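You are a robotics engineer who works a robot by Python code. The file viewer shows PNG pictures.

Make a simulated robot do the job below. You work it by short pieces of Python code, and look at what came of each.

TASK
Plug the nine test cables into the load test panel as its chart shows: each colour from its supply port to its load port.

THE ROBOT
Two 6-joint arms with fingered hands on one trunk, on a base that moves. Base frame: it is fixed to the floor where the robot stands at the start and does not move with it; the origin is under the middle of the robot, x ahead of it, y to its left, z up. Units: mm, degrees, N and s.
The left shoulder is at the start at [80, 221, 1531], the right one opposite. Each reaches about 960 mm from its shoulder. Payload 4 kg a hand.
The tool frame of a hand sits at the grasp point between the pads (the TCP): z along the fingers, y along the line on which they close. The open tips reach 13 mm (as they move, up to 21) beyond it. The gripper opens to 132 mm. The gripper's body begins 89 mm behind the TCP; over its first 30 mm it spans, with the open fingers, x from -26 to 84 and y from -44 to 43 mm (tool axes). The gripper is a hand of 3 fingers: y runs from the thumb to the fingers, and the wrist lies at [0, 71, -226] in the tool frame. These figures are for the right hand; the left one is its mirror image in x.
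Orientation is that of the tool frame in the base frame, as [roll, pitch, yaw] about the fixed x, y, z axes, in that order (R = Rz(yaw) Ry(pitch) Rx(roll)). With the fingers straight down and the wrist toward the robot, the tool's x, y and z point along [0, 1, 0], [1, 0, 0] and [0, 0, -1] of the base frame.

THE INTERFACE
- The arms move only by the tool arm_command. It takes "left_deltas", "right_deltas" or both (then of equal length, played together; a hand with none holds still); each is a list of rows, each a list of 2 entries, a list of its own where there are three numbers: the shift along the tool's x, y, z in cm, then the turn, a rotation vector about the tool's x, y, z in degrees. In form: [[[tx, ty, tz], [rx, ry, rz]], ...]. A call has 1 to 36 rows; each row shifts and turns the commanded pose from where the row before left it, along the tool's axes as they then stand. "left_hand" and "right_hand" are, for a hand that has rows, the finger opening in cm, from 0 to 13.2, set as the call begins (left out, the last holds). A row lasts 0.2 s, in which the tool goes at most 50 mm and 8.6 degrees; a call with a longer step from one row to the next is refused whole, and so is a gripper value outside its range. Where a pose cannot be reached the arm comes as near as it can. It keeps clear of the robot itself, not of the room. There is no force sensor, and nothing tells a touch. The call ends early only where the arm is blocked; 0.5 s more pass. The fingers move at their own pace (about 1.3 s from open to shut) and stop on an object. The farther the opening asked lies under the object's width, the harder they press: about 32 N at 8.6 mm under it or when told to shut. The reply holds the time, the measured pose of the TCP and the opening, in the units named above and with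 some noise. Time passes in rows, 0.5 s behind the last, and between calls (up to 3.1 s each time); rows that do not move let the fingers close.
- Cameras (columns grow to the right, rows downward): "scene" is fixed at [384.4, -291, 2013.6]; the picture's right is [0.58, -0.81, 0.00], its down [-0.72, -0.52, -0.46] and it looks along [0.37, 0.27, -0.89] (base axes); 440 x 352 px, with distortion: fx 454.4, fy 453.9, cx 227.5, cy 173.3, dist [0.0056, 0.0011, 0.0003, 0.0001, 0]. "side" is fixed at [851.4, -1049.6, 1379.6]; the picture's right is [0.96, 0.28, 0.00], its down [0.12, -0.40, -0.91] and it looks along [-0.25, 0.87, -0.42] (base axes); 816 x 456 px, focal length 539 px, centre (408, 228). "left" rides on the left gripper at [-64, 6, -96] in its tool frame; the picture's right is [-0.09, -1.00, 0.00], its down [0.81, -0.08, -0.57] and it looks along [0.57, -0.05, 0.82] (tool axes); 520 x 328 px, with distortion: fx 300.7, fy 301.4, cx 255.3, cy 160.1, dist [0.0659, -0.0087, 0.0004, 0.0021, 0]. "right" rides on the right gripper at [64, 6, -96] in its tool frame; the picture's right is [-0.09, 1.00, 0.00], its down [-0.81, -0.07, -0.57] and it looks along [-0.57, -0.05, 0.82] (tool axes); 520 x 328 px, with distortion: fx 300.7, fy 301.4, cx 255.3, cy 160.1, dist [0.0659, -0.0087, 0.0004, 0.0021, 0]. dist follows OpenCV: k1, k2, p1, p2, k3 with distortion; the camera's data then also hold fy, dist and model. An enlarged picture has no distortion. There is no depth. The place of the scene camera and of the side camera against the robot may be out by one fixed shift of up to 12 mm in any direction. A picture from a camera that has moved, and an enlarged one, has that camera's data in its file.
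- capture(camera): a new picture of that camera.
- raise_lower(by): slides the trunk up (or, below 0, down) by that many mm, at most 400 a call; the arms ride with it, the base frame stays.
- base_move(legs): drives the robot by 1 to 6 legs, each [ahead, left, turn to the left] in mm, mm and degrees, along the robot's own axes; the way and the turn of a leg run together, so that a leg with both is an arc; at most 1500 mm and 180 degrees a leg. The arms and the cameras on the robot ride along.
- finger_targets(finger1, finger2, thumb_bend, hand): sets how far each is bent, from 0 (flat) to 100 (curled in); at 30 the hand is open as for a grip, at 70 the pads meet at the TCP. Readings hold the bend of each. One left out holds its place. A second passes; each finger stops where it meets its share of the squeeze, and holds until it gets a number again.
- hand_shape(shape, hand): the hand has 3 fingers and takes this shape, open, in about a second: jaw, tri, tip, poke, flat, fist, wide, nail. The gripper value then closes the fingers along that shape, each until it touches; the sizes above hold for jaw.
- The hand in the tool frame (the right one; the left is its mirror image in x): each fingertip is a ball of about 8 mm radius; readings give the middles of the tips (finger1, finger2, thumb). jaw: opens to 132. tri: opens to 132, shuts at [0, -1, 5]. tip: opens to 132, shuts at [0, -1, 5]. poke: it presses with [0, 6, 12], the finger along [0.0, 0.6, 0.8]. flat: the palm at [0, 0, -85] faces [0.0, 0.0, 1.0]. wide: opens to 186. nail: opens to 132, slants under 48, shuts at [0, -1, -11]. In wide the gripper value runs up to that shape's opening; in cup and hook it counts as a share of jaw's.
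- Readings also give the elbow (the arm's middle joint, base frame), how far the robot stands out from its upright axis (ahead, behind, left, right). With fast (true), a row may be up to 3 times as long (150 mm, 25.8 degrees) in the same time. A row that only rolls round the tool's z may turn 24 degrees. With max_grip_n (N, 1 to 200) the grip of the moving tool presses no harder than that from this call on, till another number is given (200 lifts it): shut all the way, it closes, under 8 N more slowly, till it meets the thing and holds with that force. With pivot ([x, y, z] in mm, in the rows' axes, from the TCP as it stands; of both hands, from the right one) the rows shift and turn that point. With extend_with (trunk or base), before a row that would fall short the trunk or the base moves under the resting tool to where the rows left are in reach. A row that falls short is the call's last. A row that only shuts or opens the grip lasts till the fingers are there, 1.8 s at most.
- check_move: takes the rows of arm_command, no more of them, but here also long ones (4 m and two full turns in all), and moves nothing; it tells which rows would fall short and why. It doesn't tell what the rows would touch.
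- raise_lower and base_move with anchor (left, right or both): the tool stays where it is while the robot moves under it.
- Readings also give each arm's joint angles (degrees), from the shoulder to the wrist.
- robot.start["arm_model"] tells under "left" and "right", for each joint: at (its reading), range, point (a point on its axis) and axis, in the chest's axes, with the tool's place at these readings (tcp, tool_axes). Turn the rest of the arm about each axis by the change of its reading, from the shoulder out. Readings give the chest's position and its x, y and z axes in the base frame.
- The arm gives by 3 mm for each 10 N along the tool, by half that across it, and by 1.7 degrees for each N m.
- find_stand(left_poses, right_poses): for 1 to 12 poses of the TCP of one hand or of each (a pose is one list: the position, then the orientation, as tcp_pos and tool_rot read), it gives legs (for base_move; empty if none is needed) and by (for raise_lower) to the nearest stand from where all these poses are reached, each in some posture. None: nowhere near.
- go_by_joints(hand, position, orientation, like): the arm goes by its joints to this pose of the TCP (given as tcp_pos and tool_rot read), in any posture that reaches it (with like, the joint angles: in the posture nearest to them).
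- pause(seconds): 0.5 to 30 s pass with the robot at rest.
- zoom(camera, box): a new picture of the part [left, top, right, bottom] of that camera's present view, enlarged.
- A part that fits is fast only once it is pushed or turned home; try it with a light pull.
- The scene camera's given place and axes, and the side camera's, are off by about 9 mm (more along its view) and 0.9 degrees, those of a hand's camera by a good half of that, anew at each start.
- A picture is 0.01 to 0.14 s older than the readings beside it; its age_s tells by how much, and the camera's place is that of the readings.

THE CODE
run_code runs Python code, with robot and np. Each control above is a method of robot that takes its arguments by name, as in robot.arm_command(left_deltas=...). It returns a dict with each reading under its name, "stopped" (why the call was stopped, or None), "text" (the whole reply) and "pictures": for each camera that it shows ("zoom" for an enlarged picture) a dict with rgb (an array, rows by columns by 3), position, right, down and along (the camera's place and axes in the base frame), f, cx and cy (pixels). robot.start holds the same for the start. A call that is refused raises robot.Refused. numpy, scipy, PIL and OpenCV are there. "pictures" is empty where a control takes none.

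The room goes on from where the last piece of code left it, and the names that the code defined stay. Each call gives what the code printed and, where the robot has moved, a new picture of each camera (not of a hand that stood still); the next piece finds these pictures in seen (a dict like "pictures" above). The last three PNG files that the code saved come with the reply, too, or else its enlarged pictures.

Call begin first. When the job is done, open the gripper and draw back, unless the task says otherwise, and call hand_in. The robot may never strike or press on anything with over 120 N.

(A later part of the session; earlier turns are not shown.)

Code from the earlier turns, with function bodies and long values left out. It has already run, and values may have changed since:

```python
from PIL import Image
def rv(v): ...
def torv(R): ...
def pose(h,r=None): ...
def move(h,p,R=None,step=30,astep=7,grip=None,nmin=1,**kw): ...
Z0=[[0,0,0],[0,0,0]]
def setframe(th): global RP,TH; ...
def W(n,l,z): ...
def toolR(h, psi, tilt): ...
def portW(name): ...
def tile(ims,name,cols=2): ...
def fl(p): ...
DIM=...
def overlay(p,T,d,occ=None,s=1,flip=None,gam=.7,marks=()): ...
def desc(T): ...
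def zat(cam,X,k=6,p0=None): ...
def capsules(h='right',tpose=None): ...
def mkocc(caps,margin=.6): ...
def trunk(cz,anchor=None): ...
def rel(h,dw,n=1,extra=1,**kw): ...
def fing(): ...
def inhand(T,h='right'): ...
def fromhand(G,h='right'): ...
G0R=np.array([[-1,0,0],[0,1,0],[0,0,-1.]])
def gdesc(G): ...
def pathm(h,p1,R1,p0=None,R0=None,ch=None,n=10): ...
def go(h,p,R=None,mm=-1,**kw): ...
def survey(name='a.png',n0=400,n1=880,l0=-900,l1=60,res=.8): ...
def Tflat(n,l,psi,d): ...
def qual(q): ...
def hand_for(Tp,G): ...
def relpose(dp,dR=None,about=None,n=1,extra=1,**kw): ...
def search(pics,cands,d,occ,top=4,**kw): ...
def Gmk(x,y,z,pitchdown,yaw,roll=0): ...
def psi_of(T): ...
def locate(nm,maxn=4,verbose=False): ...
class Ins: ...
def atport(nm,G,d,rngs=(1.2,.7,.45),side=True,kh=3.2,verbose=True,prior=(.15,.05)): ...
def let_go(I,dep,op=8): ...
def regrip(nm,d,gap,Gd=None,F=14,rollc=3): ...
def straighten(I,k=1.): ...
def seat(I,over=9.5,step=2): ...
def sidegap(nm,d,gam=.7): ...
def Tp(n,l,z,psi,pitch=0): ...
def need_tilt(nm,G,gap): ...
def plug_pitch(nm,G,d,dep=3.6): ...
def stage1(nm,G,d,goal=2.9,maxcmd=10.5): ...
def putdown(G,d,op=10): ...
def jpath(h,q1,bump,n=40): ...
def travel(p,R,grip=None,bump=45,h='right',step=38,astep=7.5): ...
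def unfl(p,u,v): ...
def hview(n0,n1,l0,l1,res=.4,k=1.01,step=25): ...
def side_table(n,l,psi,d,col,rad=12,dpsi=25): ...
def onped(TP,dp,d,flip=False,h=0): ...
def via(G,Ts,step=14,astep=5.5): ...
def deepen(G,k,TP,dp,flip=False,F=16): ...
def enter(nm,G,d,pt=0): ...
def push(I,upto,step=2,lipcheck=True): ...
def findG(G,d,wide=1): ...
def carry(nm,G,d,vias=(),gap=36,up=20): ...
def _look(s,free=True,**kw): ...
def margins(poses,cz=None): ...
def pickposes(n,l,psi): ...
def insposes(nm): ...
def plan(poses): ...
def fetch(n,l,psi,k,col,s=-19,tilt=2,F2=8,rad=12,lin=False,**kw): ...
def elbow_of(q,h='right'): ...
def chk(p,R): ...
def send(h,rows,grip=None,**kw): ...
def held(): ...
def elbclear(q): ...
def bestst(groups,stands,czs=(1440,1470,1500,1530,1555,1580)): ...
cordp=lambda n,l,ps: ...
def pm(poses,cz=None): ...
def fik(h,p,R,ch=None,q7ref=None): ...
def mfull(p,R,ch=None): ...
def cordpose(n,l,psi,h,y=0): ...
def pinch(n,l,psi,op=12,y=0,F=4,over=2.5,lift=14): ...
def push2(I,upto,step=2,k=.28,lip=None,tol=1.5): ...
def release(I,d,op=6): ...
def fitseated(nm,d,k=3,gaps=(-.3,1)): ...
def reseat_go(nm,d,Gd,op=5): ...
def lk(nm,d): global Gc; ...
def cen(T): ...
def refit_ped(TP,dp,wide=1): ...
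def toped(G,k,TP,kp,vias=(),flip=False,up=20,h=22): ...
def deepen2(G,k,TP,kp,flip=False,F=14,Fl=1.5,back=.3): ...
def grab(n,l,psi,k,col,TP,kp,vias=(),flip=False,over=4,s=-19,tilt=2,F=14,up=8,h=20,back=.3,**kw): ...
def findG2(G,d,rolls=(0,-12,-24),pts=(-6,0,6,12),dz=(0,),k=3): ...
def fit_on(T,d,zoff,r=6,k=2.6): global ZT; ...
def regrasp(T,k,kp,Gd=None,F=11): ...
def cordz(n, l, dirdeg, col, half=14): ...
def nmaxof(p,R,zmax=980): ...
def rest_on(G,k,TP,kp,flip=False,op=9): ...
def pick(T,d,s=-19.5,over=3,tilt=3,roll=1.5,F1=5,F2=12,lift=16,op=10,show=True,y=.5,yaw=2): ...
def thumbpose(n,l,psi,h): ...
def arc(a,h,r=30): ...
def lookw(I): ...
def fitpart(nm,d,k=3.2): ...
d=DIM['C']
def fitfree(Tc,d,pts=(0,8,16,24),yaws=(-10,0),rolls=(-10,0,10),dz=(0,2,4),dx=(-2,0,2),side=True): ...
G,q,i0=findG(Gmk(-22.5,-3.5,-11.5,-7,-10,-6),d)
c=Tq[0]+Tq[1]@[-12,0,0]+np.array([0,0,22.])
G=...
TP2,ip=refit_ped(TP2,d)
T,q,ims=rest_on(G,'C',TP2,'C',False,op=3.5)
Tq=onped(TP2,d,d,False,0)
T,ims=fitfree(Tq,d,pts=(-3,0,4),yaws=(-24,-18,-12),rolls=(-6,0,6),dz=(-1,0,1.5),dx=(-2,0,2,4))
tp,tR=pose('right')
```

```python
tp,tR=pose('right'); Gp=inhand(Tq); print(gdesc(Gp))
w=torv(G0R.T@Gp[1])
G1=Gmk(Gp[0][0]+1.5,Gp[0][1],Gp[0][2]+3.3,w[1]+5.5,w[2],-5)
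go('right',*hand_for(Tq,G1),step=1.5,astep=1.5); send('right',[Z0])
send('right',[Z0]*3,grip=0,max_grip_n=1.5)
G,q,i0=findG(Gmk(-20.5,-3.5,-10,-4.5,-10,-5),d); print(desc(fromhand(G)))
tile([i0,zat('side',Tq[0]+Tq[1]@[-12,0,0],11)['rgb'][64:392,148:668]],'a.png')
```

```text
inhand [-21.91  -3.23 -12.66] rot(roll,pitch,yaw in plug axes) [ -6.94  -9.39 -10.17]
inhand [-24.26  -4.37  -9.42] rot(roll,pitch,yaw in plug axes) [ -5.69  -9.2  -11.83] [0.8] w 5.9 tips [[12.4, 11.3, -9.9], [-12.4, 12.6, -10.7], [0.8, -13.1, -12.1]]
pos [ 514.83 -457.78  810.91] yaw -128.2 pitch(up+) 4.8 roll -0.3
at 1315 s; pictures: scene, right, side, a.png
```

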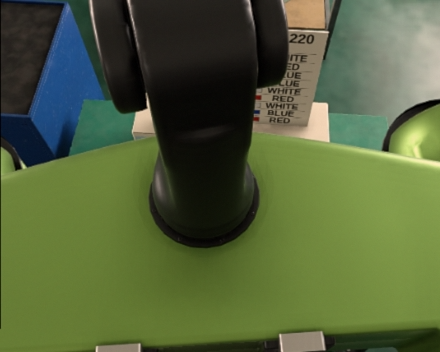

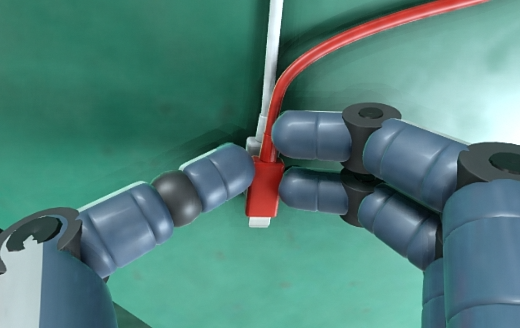

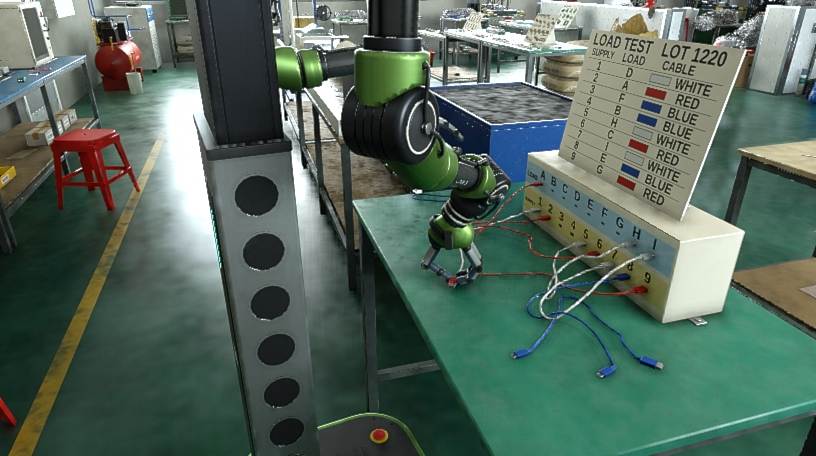

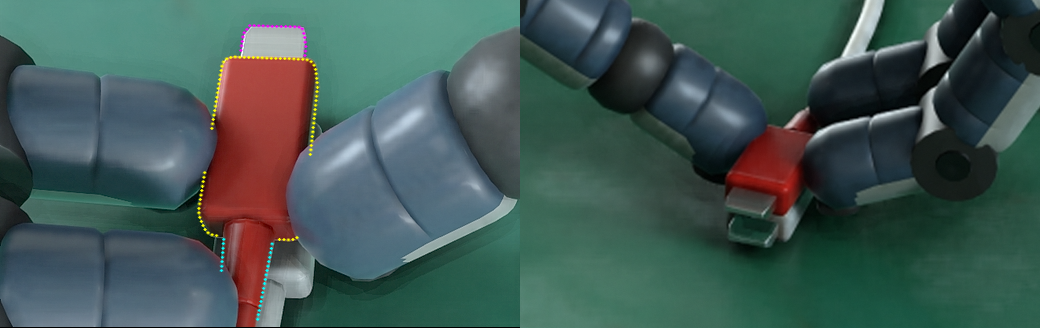

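```python
G2=Gmk(G1[0][0],G1[0][1],-9.8,5,w[2],-5)
go('right',*hand_for(Tq,G2),step=1.,astep=1.5); send('right',[Z0])
T,ims=fitfree(Tq,d,pts=(0,4,8,12),yaws=(-4,0,4),rolls=(-6,0,6),dz=(0,1.5),dx=(-1,1,3)); print(fing())
tile(ims,'a.png')
```

```text
hand pos [ 515.08 -455.54  813.09] yaw -127.7 pitch(up+) 9.5 roll 0.7 [0.81] inhand [-24.83  -3.94 -10.68] rot(roll,pitch,yaw in plug axes) [ -5.58  -4.62 -10.76]
side pos [ 515.92 -454.97  813.84] yaw -128.0 pitch(up+) 9.5 roll -1.0 [0.8] inhand [-24.01  -3.38 -11.46] rot(roll,pitch,yaw in plug axes) [ -7.36  -4.5  -11.2 ]
w 6.1 tips [[12.5, 9.9, -12.1], [-11.3, 10.5, -9.6], [-0.1, -11.6, -12.5]]
at 1317 s; pictures: scene, right, side, a.png
```

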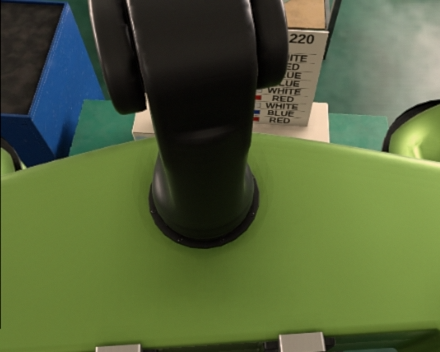

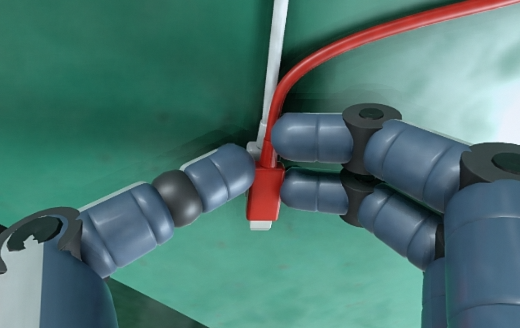

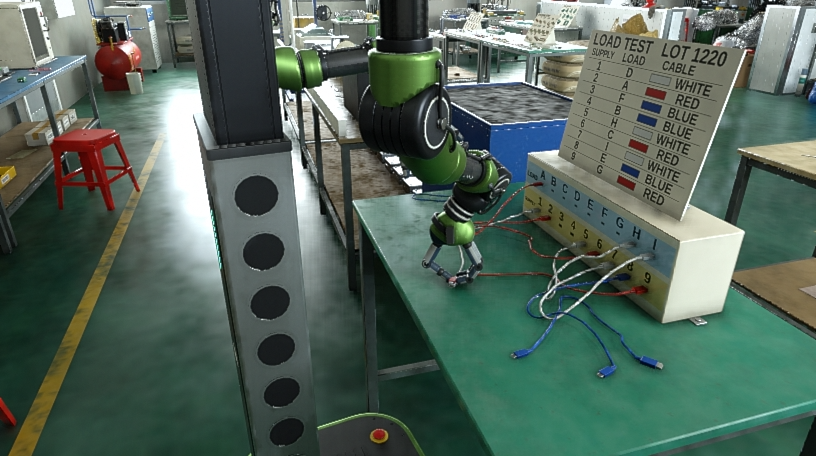

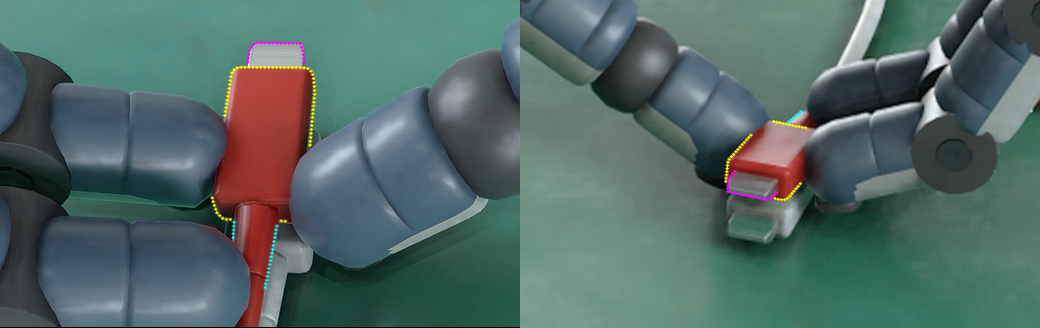

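```python
G=Gmk(-24.3,-3.6,-11,-4.5,-11,-6.5)
rel('right',[0,0,4],n=2)
c=Tq[0]+Tq[1]@[-12,0,0]; Rn=Tq[1]@rv([0,0,-22]); Tn=(c+Rn@[11,1,0],Rn)
go('right',*hand_for((Tn[0]+[0,0,3],Tn[1]),G),step=3,astep=4); go('right',*hand_for(Tn,G),step=2); send('right',[Z0])
send('right',[Z0]*3,grip=d['W']+5,max_grip_n=200)
T,ims=fitfree(Tn,d,pts=(-3,0,4),yaws=(-18,-12,-6,0),rolls=(-4,0,4),dz=(0,1.),dx=(-2,0,2,4)); print(fing())
tile(ims,'a.png')
```

```text
hand pos [ 511.89 -449.47  804.95] yaw -159.8 pitch(up+) 6.8 roll 4.3 [0.64] inhand [-28.4   -7.19  -7.57] rot(roll,pitch,yaw in plug axes) [ -3.18 -12.6  -21.67]
side pos [ 515.72 -446.63  810.67] yaw -155.9 pitch(up+) 2.1 roll -1.7 [0.73] inhand [-23.29  -6.01 -12.85] rot(roll,pitch,yaw in plug axes) [ -8.23  -6.68 -18.68]
w 19.1 tips [[11.7, 17.5, -10.4], [-12.6, 17.3, -11.3], [-0.2, -17.8, -13.4]]
at 1322 s; pictures: scene, right, side, a.png
```

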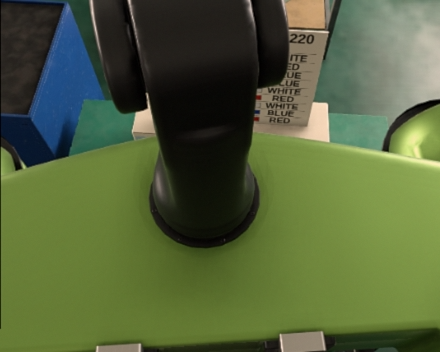

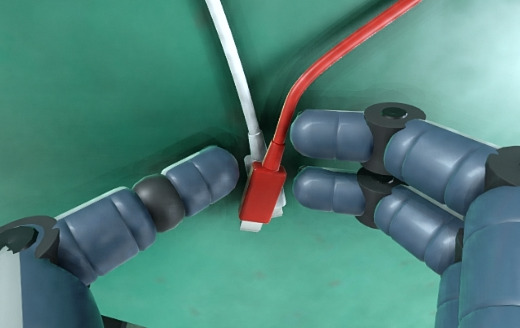

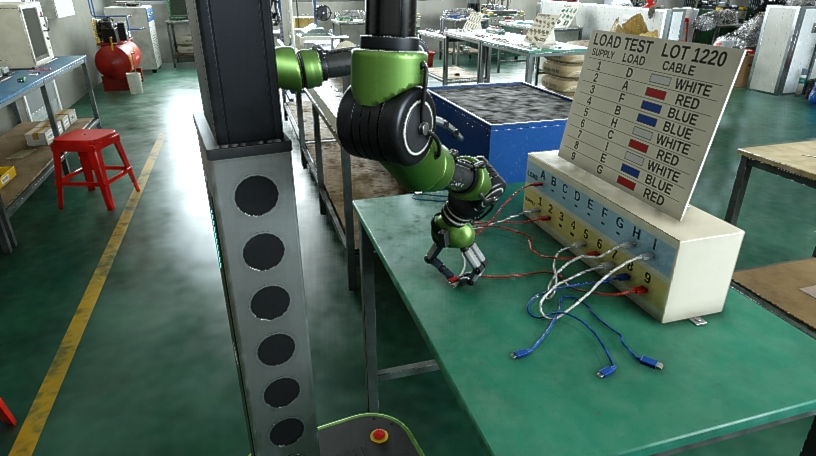

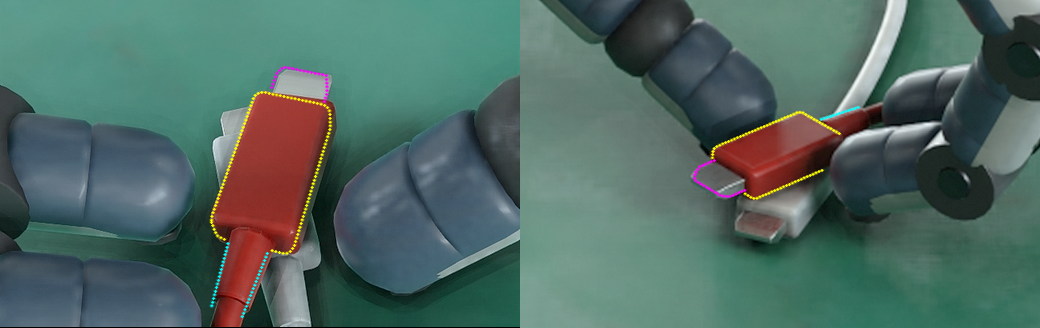

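```python
send('right',[Z0]*2,grip=d['W']+11,max_grip_n=200)
Rq=RP@rv([0,0,-157]); T,q,i0=fit_on((W(515,-447,809.85),Rq),d,d['H'],r=4.5)
ims=[i0]
if q>.7:
    G2,q,i2=regrasp(T,'C','C',Gmk(-20,-2.5,-9.8,5.5,-7,-5)); ims+=[i2[0],i2[1],i2[-1]]
tile(ims,'a.png')
```

```text
on ped pos [ 515.9  -445.71  809.73] yaw -158.1 pitch(up+) -0.2 roll -0.0 [0.96] inhand [-23.66  -7.51 -11.6 ] rot(roll,pitch,yaw in plug axes) [ -5.99  -4.76 -20.85]
on ped pos [ 514.98 -446.79  809.69] yaw -158.0 pitch(up+) -0.4 roll 0.1 [0.84] inhand [-21.04  -0.61  -7.62] rot(roll,pitch,yaw in plug axes) [-4.49  5.27 -6.45]
on ped pos [ 514.97 -446.85  809.71] yaw -158.1 pitch(up+) -0.3 roll 0.1 [0.84] inhand [-21.05  -0.93  -7.66] rot(roll,pitch,yaw in plug axes) [-4.37  5.17 -6.51]
inhand [-20.97  -0.28  -9.55] rot(roll,pitch,yaw in plug axes) [-4.19  5.82  0.11] [0.99] w 9.7 tips [[11.7, 10.0, -11.4], [-12.2, 12.9, -10.8], [0.3, -13.6, -14.1]]
inhand [-21.4   -0.86  -8.77] rot(roll,pitch,yaw in plug axes) [-1.95  6.38 -0.59] [0.97] w 8.7 tips [[12.1, 8.4, -11.4], [-12.2, 12.9, -10.8], [-0.2, -12.8, -12.7]]
inhand [-21.22  -0.73  -9.59] rot(roll,pitch,yaw in plug axes) [-4.14  7.   -1.25] [0.98] w 7.9 tips [[11.9, 8.8, -11.7], [-12.0, 12.2, -10.6], [-0.3, -11.2, -14.6]]
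at 1330 s; pictures: scene, right, side, a.png
```

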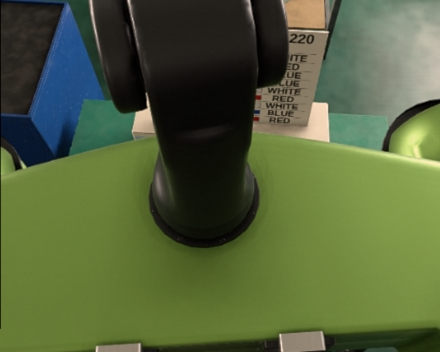

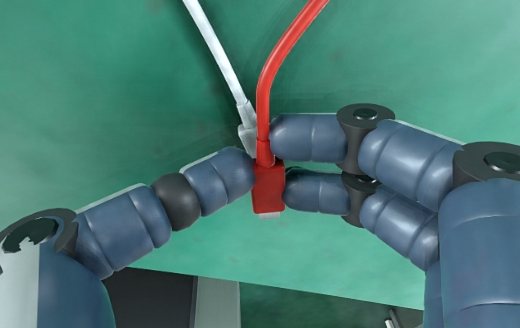

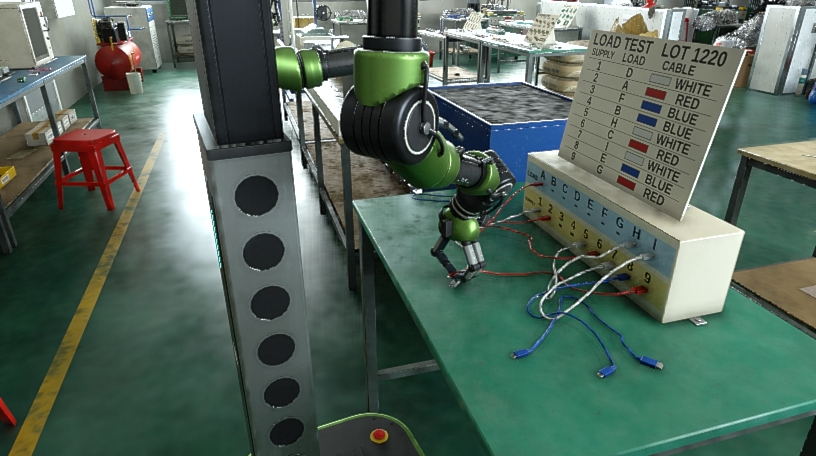

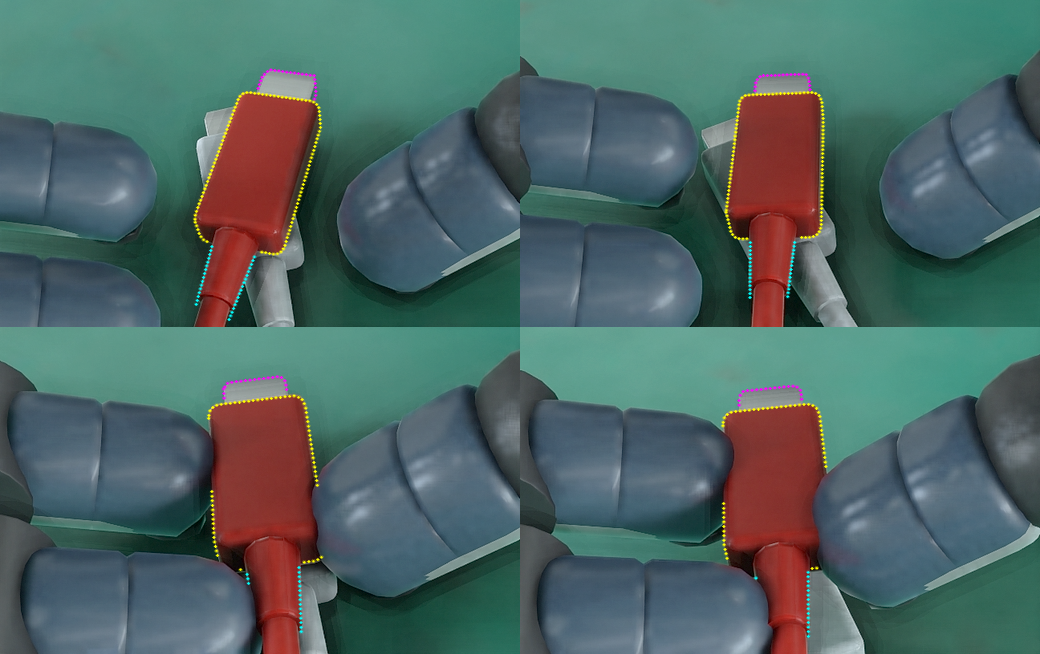

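```python
vias=[Tp(545,-455,845,-130),Tp(575,-460,855,-80),Tp(620,-465,880,-35),Tp(690,-490,925,-5),Tp(750,-525,930,0)]
p0,R0=pose('right')
for v in vias:
    p1,R1=hand_for(v,G2); print(round(pathm('right',p1,R1,p0,R0)[0]),end=' '); p0,R0=p1,R1
G,im=carry('G',G2,d,vias,up=10)
tile([im,zat('side',W(760,-530,880),3.5)['rgb'][64:392,148:668]],'a.png')
```

```text
23 7 2 3 11 inhand [-20.88  -0.53  -9.86] rot(roll,pitch,yaw in plug axes) [-4.28  6.52 -1.09] [0.95] w 7.6 tips [[12.0, 8.9, -11.0], [-12.0, 12.2, -10.6], [-0.5, -12.0, -13.8]]
at 1342 s; pictures: scene, right, side, a.png
```

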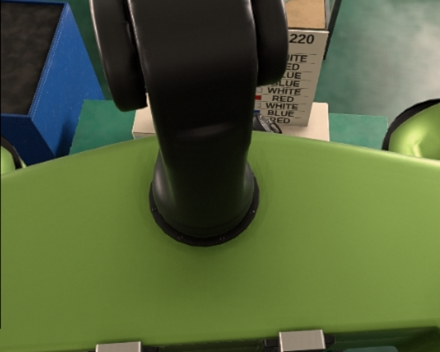

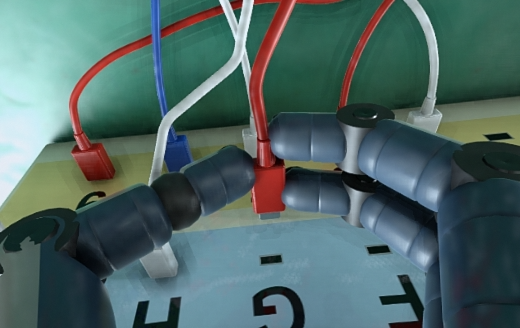

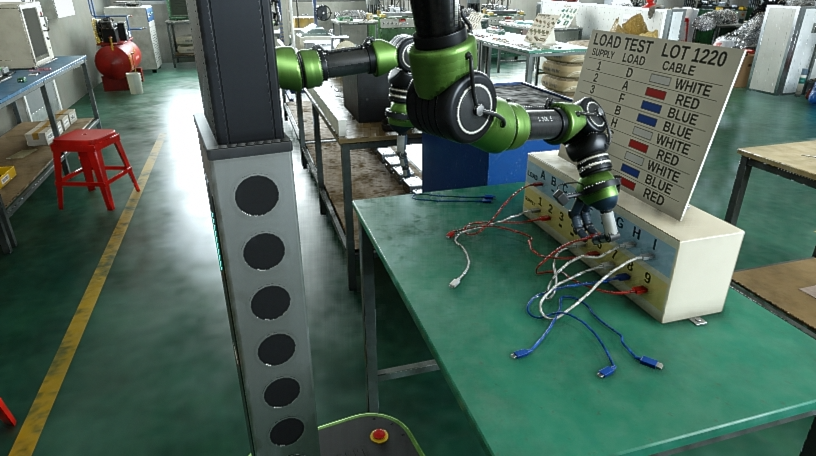

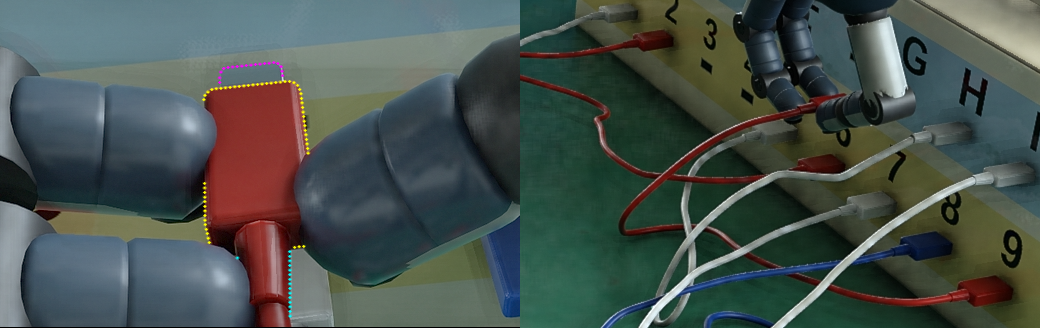

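```python
I=enter('G',G,d)
ok=push2(I,7.5); print(ok,I.dep)
tile([I.ims[-1],zat('side',portW('G')+W(-15,-10,5),7)['rgb'][64:392,148:668]],'a.png')
```

```text
t1342.4 tip-port [-30.17   0.71  -0.85] ypr [ 0.2  0.6 -0.1] | G [-20.84  -0.55  -9.9 ] [-4.3  6.4 -1.1] GF [1.0] w 7.6
t1343.3 tip-port [-9.96  0.6  -0.95] ypr [0.1 0.1 0.1] | G [-20.99  -0.56  -9.75] [-4.6  6.  -1.2] G [1.0] w 7.6
c-10.4 tip [-10.    0.6  -0.9] ypr [0. 0. 0.] sh 5.74 G [-21.   -0.6  -9.8] [-5.  6. -1.] 1.0 G
c-8.1 tip [-7.7 -0.4 -0.8] ypr [ 0.  0. -0.] sh 5.74 G [-21.   -0.6  -9.7] [-5.  6. -1.] 1.0 G
c-6.0 tip [-6.5 -0.1  0.2] ypr [ 0.  0. -0.] sh 8.62 G [-21.   -0.6  -9.7] [-5.  6. -1.] 1.0 G
c-3.0 tip [-2.4  0.6 -0.1] ypr [ 0.  1. -0.] sh 5.74 G [-21.2  -0.6  -9.5] [-5.  6. -1.] 1.0 G'
tilt 6.3 need 3.9
c1.5 tip [ 0.8  0.2 -1.1] ypr [-0. -0. -0.] sh 5.66 G [-21.2  -0.6  -9. ] [-5.  7. -1.] 1.0 G'
c3.5 tip [4.3 0.7 0.1] ypr [-0. -1. -0.] sh 5.06 G [-21.1  -0.6  -8.7] [-5.  7. -1.] 1.0 
c5.5 tip [ 2.2  0.7 -0.9] ypr [ 0. -1.  0.] sh 4.86 G [-20.8  -0.5  -8.6] [-4.  7. -1.] 1.0 G'
c7.5 tip [ 3.6  0.9 -1.4] ypr [ 1. -1.  0.] sh 4.5 G [-20.5  -0.3  -8.2] [-4.  7. -1.] 0.98 G'
True 1.7999999999999998
at 1350 s; pictures: scene, right, side, a.png
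```

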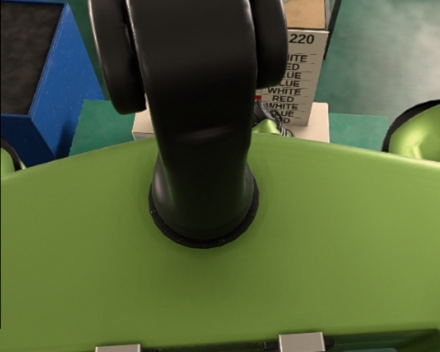

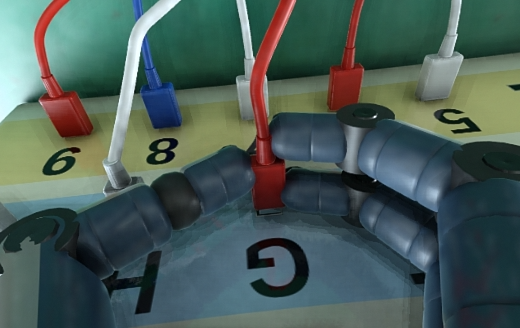

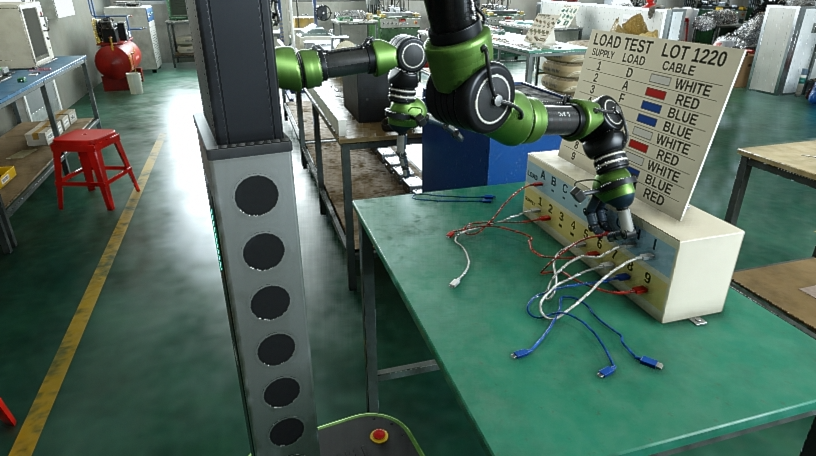

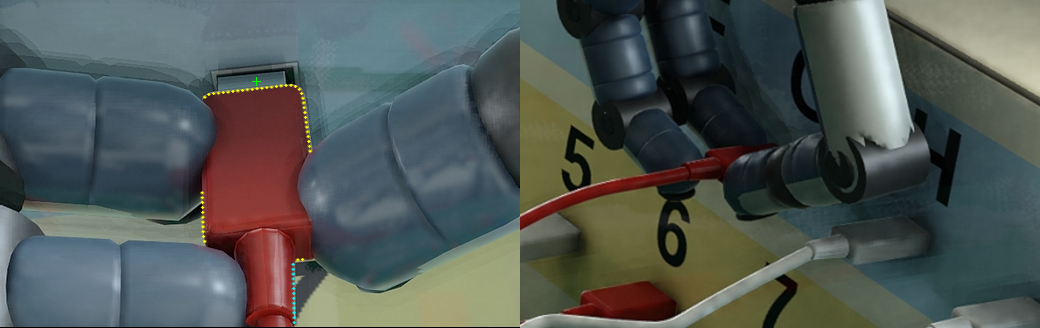

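```python
ok=push2(I,15.5); print(ok,I.dep,I.cmd)
tile([I.ims[-1],zat('side',portW('G')+W(-15,-10,5),7)['rgb'][64:392,148:668]],'a.png')
```

```text
c9.5 tip [ 5.3  0.8 -2.2] ypr [ 1. -1.  0.] sh 3.82 G [-20.3  -0.2  -8.2] [-4.  7. -0.] 0.98 G'
c11.5 tip [ 4.2  0.5 -0.9] ypr [ 1.  0. -0.] sh 3.42 G [-19.9  -0.4  -9. ] [-5.  6. -1.] 0.95 G'
c13.5 tip [ 8.6  0.2 -0.3] ypr [ 0. -0.  0.] sh 1.82 G [-19.5  -0.5  -9.4] [-4.  7. -1.] 0.98 
c15.5 tip [ 8.7  0.2 -0.2] ypr [ 0. -0.  0.] sh 1.7 G [-19.2  -0.5  -9.7] [-4.  6. -1.] 0.98 
True 4.6 [15.5   0.16  0.08]
at 1353 s; pictures: scene, right, side, a.png
```

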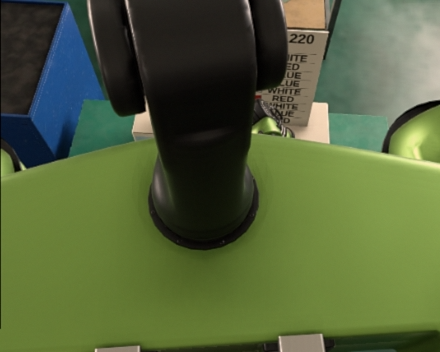

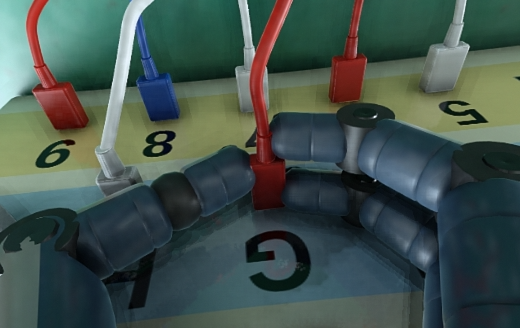

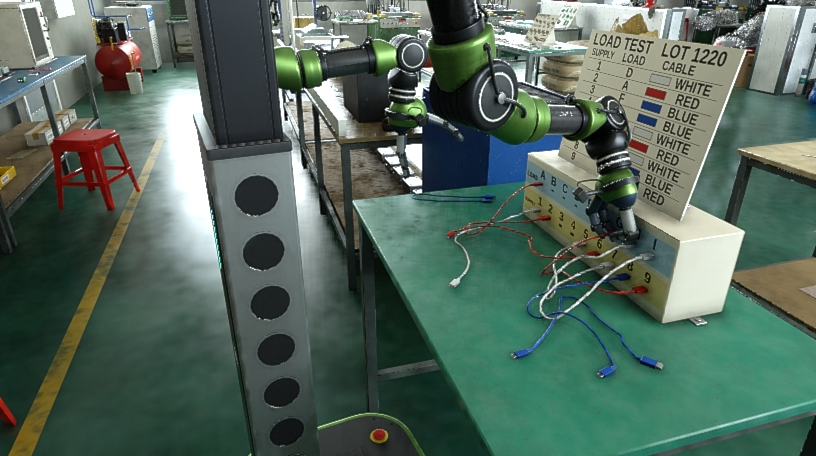

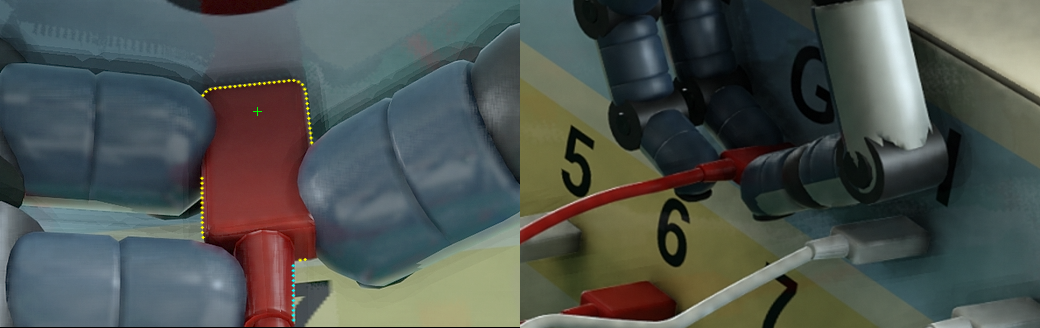

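```python
release(I,d)
relpose(W(-30,0,40),n=3)
ims=[]
for nm,k in (('G','C'),('H','C'),('I','C'),('9','A')):
    g,im=sidegap(nm,DIM[k]); ims.append(im)
tile(ims[:4],'b.png'); survey('a.png')
```

```text
G side gap -0.60 dz 0.03 ] yaw -0.3 pitch(up+) -0.1 roll 0.4 [1.0]
H side gap -0.17 dz 0.08 6] yaw 0.7 pitch(up+) -0.3 roll 2.3 [0.94]
I side gap -0.24 dz 0.03  ] yaw 0.7 pitch(up+) -0.4 roll 1.2 [0.96]
9 side gap -0.26 dz -0.23 ] yaw -0.7 pitch(up+) 0.8 roll -1.5 [1.0]
at 1360 s; pictures: scene, right, side, b.png, a.png
```

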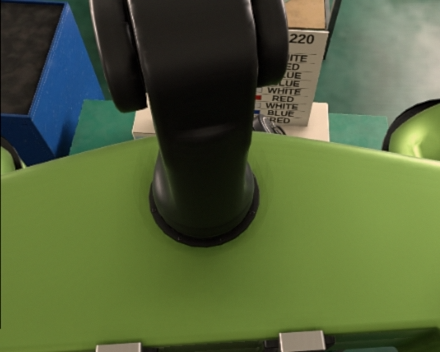

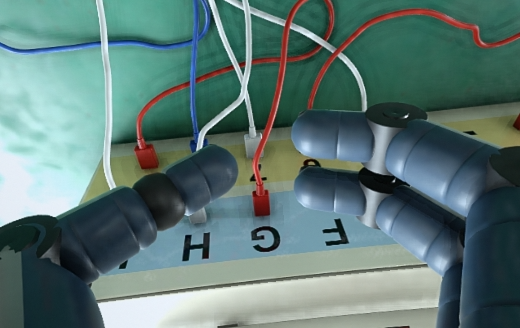

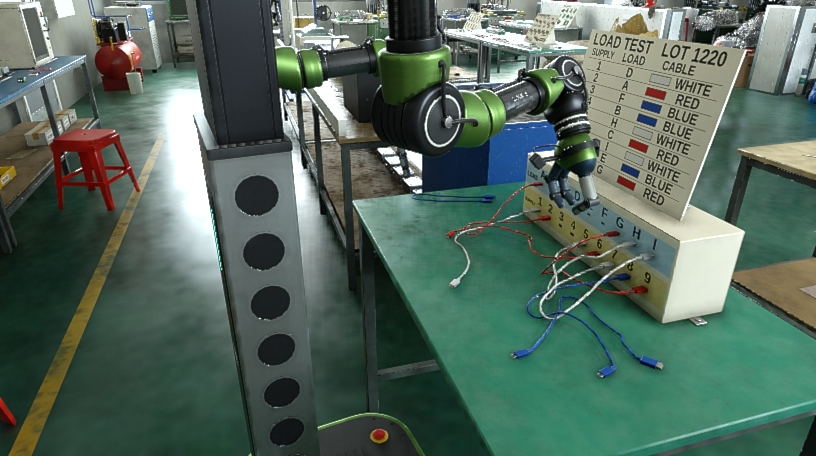

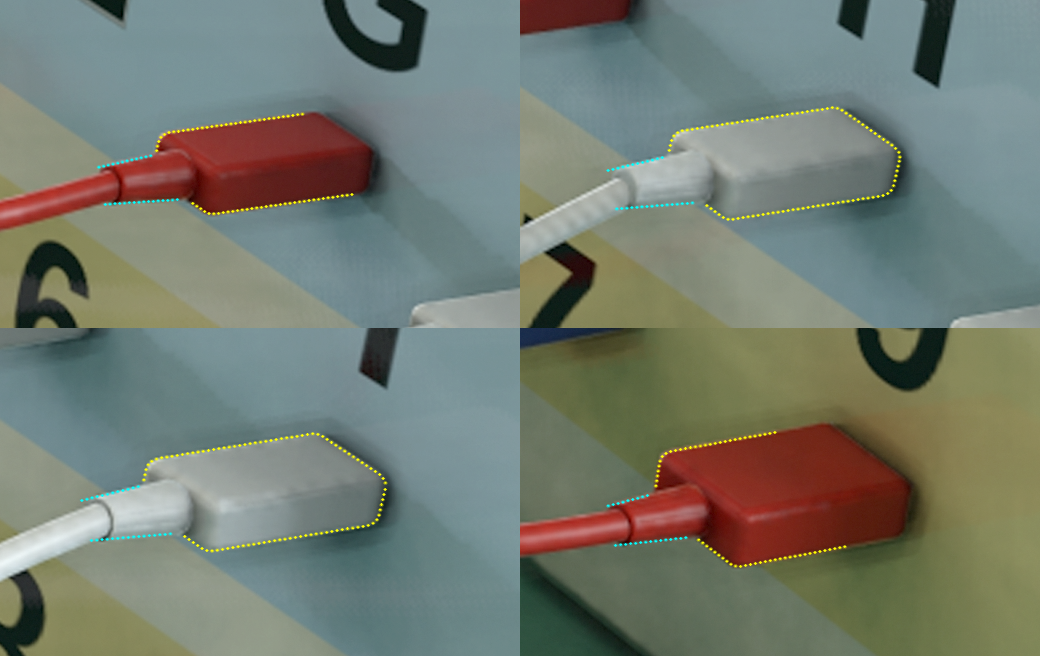

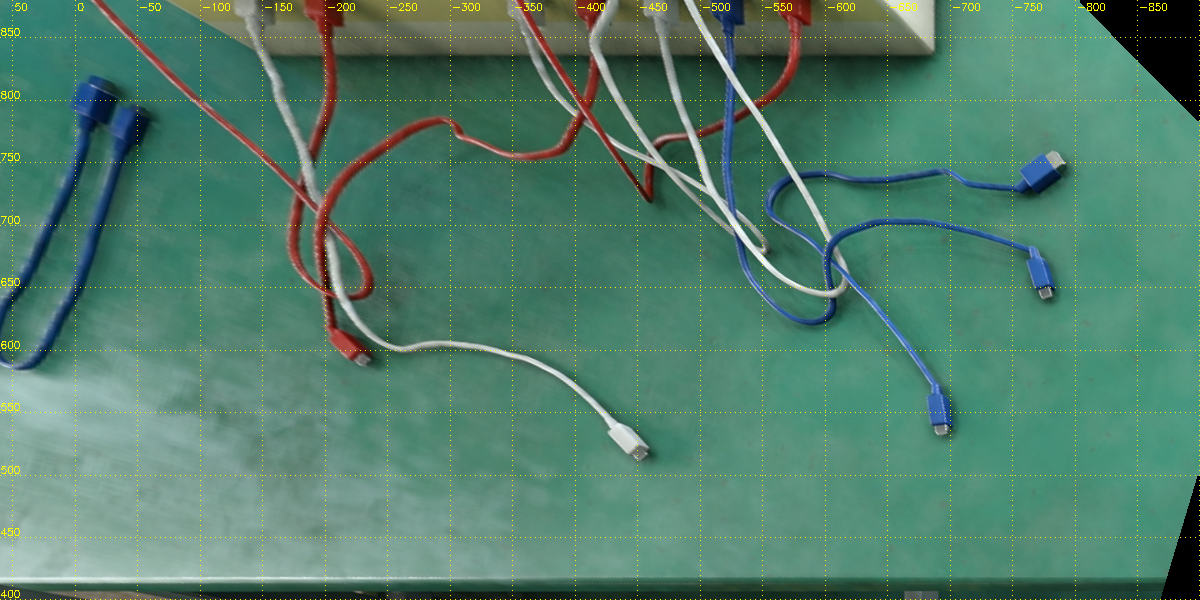

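```python
p=zat('side',W(670,-590,810),7.5); Image.fromarray(p['rgb']).save('a.png')
```

```text
at 1360 s; pictures: a.png
```

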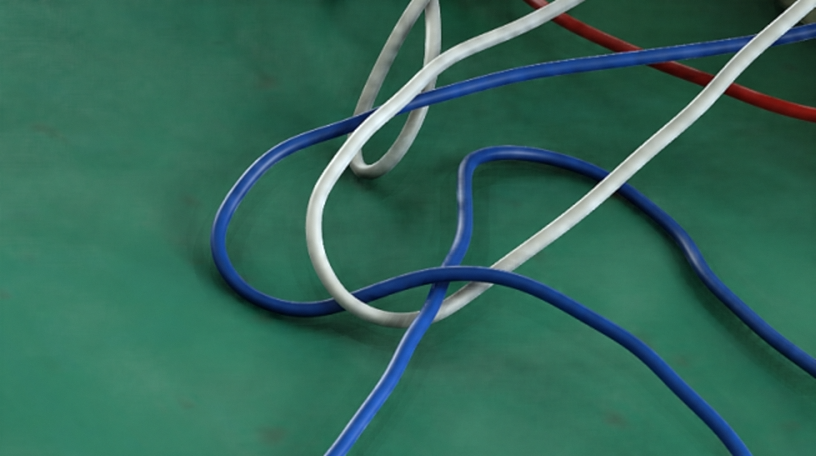

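```python
TP,ip=side_table(660,-772,-165,DIM['C'],'blue'); TA,ia=side_table(743,-772,-60,DIM['A'],'blue')
for cz in (1500,1530,1555,1580):
    print(cz,pm(pickposes(743,-772,psi_of(TA)+2),cz),pm(pickposes(660,-772,psi_of(TP)+4),cz),pm(pickposes(700,-772,-110),cz),pm(pickposes(660,-772,psi_of(TP)+184),cz),pm([(W(*a),toolR('right',-45,2)) for a in((760,-830,850),(850,-900,850),(950,-960,850))],cz),pm([(W(*a[:3]),toolR('right',a[3],2)) for a in((700,-950,860,-60),(520,-850,860,0),(480,-650,860,50),(480,-400,860,70),(480,-250,860,70))],cz))
tile([ip,ia],'a.png')
```

```text
side coarse 0.14 pos [ 645.01 -777.79  803.35] yaw -163.8 pitch(up+) -0.0 roll -0.0 [0.55]
side coarse 0.24 pos [ 751.91 -795.88  804.1 ] yaw -74.3 pitch(up+) 0.0 roll 0.0 [0.07]
1500 [7, -2] [4, -4] [-1, -10] [9, 6] [13, 4, -48] [14, -50, 12, 21, -22]
1530 [12, 3] [10, 1] [5, -5] [12, 7] [18, -10, -57] [18, -47, 14, 25, -25]
1555 [7, 8] [14, 5] [11, 0] [15, 9] [16, -18, -64] [15, -43, 16, 28, -30]
1580 [-7, 12] [14, 10] [5, 5] [18, 12] [12, -26, -71] [11, -39, 18, 31, -36]
at 1360 s; pictures: a.png
```

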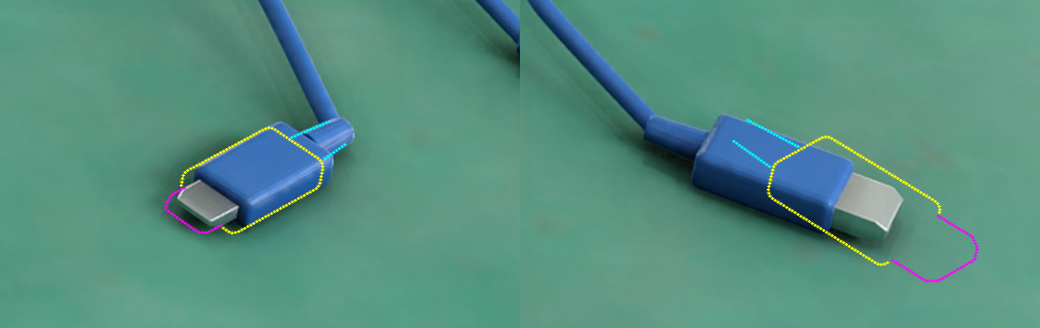

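```python
def side_fit(n,l,psi,d,r=6,dps=(-10,0,10),k=10):
    p=zat('side',W(n,l,804),k); oc=mkocc(capsules()); g=np.arange(-r,r+.1,2)
    c=[Tflat(n+a+12*np.cos(np.radians(psi+y)),l+b+12*np.sin(np.radians(psi+y)),psi+y,d) for a in g for b in g for y in dps]
    T,_,q=search([p],c,d,oc,top=8,flat=1); print(desc(T),qual(q)); return T,overlay(p,T,d,oc)[64:392,148:668]
TP,ip=side_fit(660,-772,-165,DIM['C']); TA,ia=side_fit(742,-772,-60,DIM['A'])
tile([ip,ia],'a.png')
for cz in (1440,1500,1555):
  for ps_ in (-75,-45,-15,15):
    print(cz,ps_,pm([(W(*a),toolR('right',ps_,2)) for a in((760,-830,840),(800,-900,840),(850,-900,840),(800,-980,840),(900,-950,840),(750,-1050,840),(850,-1030,840))],cz))
```

```text
pos [ 647.94 -776.84  803.35] yaw -163.7 pitch(up+) 0.1 roll -0.1 [0.92]
pos [ 746.79 -783.42  804.09] yaw -53.9 pitch(up+) 0.1 roll -0.2 [0.93]
1440 -75 [-7, 1, 5, 7, -28, 7, -26]
1440 -45 [6, 14, 13, 15, -14, 15, -11]
1440 -15 [24, 25, 19, 21, 6, 20, 8]
1440 15 [35, 29, 24, 24, 13, 24, 14]
1500 -75 [3, 6, -16, -13, -44, -14, -42]
1500 -45 [15, 13, 1, 5, -30, 5, -28]
1500 -15 [26, 19, 11, 13, -15, 13, -13]
1500 15 [29, 23, 17, 18, 2, 17, 3]
1555 -75 [10, -16, -33, -30, -59, -31, -58]
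1555 -45 [15, 0, -21, -17, -46, -17, -44]
1555 -15 [20, 11, -7, 0, -32, 0, -30]
1555 15 [23, 16, 8, 9, -20, 8, -19]
at 1360 s; pictures: a.png
```

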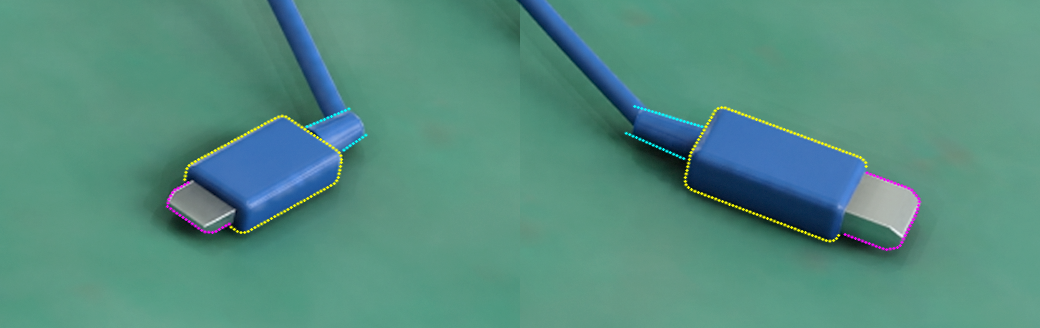

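```python
p,R=pose('left'); move('left',p+np.array([0,0,50.]),R,step=20)
trunk(1558)
G2,ims=grab(739.7,-773.7,-53.9,'A','blue',TP,'C',flip=True)
tile(ims[-4:],'a.png')
```

```text
Traceback (most recent call last):
  File "code245", line 3, in <module>
    G2,ims=grab(739.7,-773.7,-53.9,'A','blue',TP,'C',flip=True)
           ~~~~^^^^^^^^^^^^^^^^^^^^^^^^^^^^^^^^^^^^^^^^^^^^^^^^
  File "code146", line 31, in grab
    T,G,ims=fetch(n,l,psi,k,col,s=s,tilt=tilt,F2=0,over=over,**kw); ST['G']=G
            ~~~~~^^^^^^^^^^^^^^^^^^^^^^^^^^^^^^^^^^^^^^^^^^^^^^^^^
  File "code104", line 8, in fetch
    else: travel(p,R,grip=d['W']+14)
          ~~~~~~^^^^^^^^^^^^^^^^^^^^
  File "code74", line 19, in travel
    if nmax>max(815,pts[[0,-1],:,0][near[[0,-1]]].max()+1 if near[[0,-1]].any() else 0) or zmin<min(825,pts[[0,-1],:,2].min()-1) or min(a[0][3] for a in P_)<20: raise RuntimeError('path nmax %.0f zmin %.0f'%(nmax,zmin))
                                                                                                                                                                 ^^^^^^^^^^^^^^^^^^^^^^^^^^^^^^^^^^^^^^^^^^^^^^^^^^^^^^^^^^
RuntimeError: path nmax 820 zmin 825
at 1362 s; pictures: scene, right, left, side
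```

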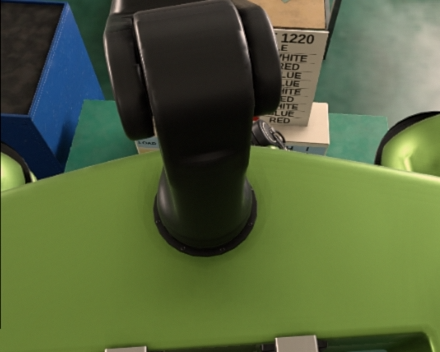

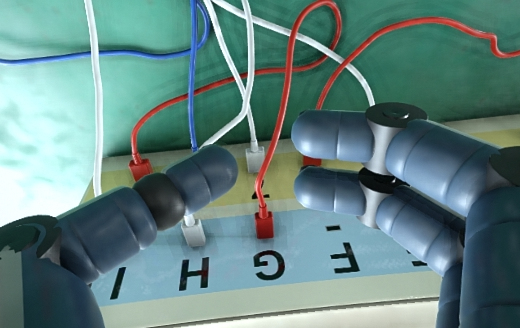

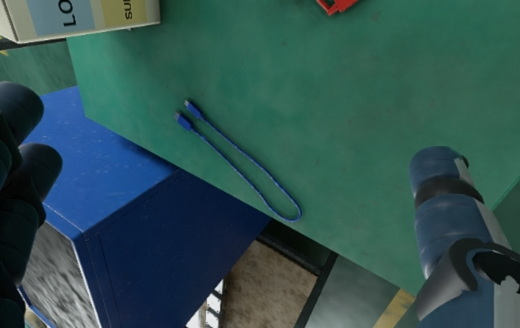

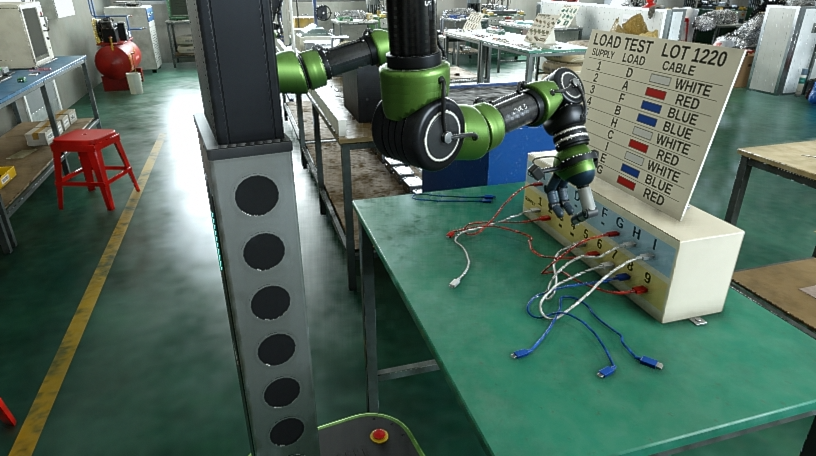

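```python
go('right',W(680,-640,950),toolR('right',0,2),step=25); go('right',W(700,-760,890),toolR('right',-25,2),step=25)
G2,ims=grab(739.7,-773.7,-53.9,'A','blue',TP,'C',flip=True,lin=True)
tile(ims[-4:],'a.png')
```

```text
coarse 0.20 pos [ 767.55 -788.77  804.1 ] yaw -15.4 pitch(up+) 0.0 roll 0.0 [0.04]
refit poor [0.05]
at 1370 s; pictures: scene, right, side, a.png
```

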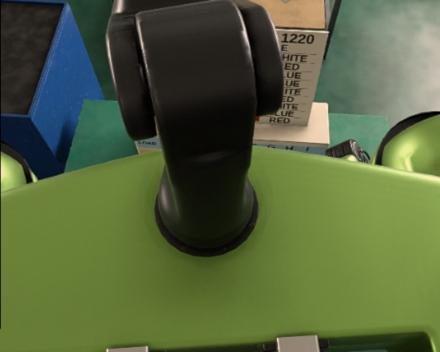

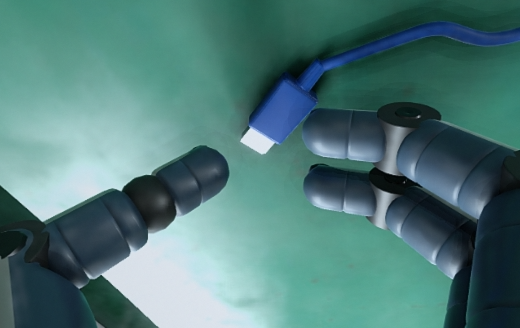

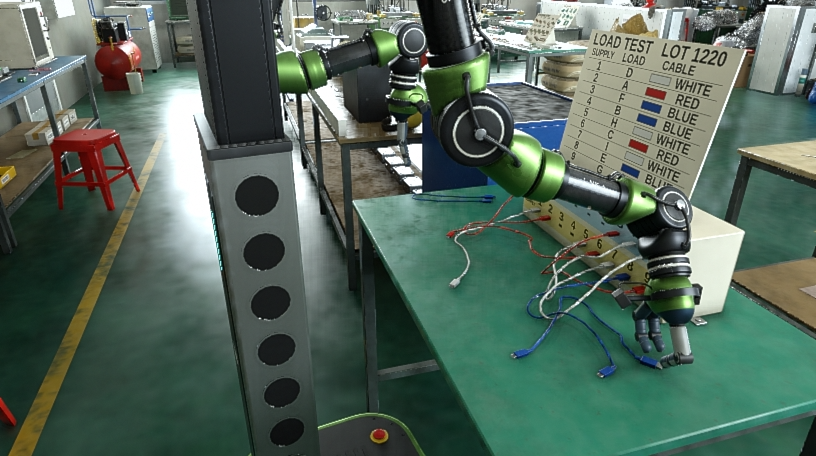

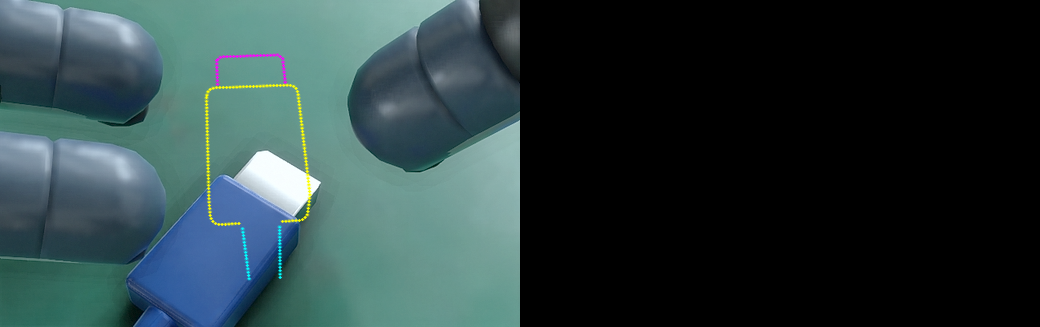

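```python
def find_table(n,l,psi,d,col,rad=25,**kw):
    T,q,im=fit_on(Tflat(n+12*np.cos(np.radians(psi)),l+12*np.sin(np.radians(psi)),psi,d),d,0,r=6)
    if q<.6: raise RuntimeError('poor table fit')
    return T,im
G2,ims=grab(739.7,-773.7,-53.9,'A','blue',TP,'C',flip=True,lin=True)
tile(ims[-4:],'a.png')
```

```text
on ped pos [ 747.36 -782.77  803.89] yaw -53.9 pitch(up+) -0.6 roll -0.0 [0.93] inhand [-24.48   0.12  36.81] rot(roll,pitch,yaw in plug axes) [-0.2   0.56 -1.99]
down [ 735.51 -768.31  797.3 ] inhand [-19.19  -1.37  -5.53] rot(roll,pitch,yaw in plug axes) [ 1.71  2.72 -1.92] [0.99]
w 10.4 tips [[12.1, 9.1, -11.5], [-12.1, 12.1, -10.4], [-0.2, -16.0, -13.3]]
inhand [-19.9   -4.01  -5.9 ] rot(roll,pitch,yaw in plug axes) [ 2.74 -1.45 -7.7 ] [0.97] w 9.8 tips [[12.1, 9.1, -11.5], [-12.1, 12.1, -10.4], [-0.5, -16.1, -11.4]]
HELD
inhand [-20.16  -4.18  -5.66] rot(roll,pitch,yaw in plug axes) [ 2.1  -2.51 -8.2 ] [1.0] w 9.8 tips [[12.1, 9.1, -11.5], [-12.1, 12.1, -10.4], [-0.5, -16.1, -11.4]]
ped pos [ 648.06 -779.06  803.35] yaw -175.0 pitch(up+) 0.0 roll -0.1 moved [0.5 2.2 0. ] [0.83] (71, 82)
inhand [-19.77  -4.35  -9.03] rot(roll,pitch,yaw in plug axes) [-4.36 -2.3  -8.32] [0.97] w 10.5 tips [[11.6, 8.9, -12.0], [-12.1, 12.1, -10.4], [-0.5, -16.1, -11.4]]
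inhand [-20.08  -4.31  -8.2 ] rot(roll,pitch,yaw in plug axes) [-8.58 -3.61 -9.21] [0.95] w 10.6 tips [[12.3, 8.8, -10.6], [-12.1, 12.1, -10.4], [0.1, -14.7, -13.1]]
inhand [-20.27  -3.57  -9.01] rot(roll,pitch,yaw in plug axes) [-17.96  -5.67  -7.96] [0.93] w 9.8 tips [[12.3, 8.8, -10.6], [-12.6, 13.3, -10.0], [-0.2, -13.6, -14.3]]
at 1392 s; pictures: scene, right, side, a.png
```

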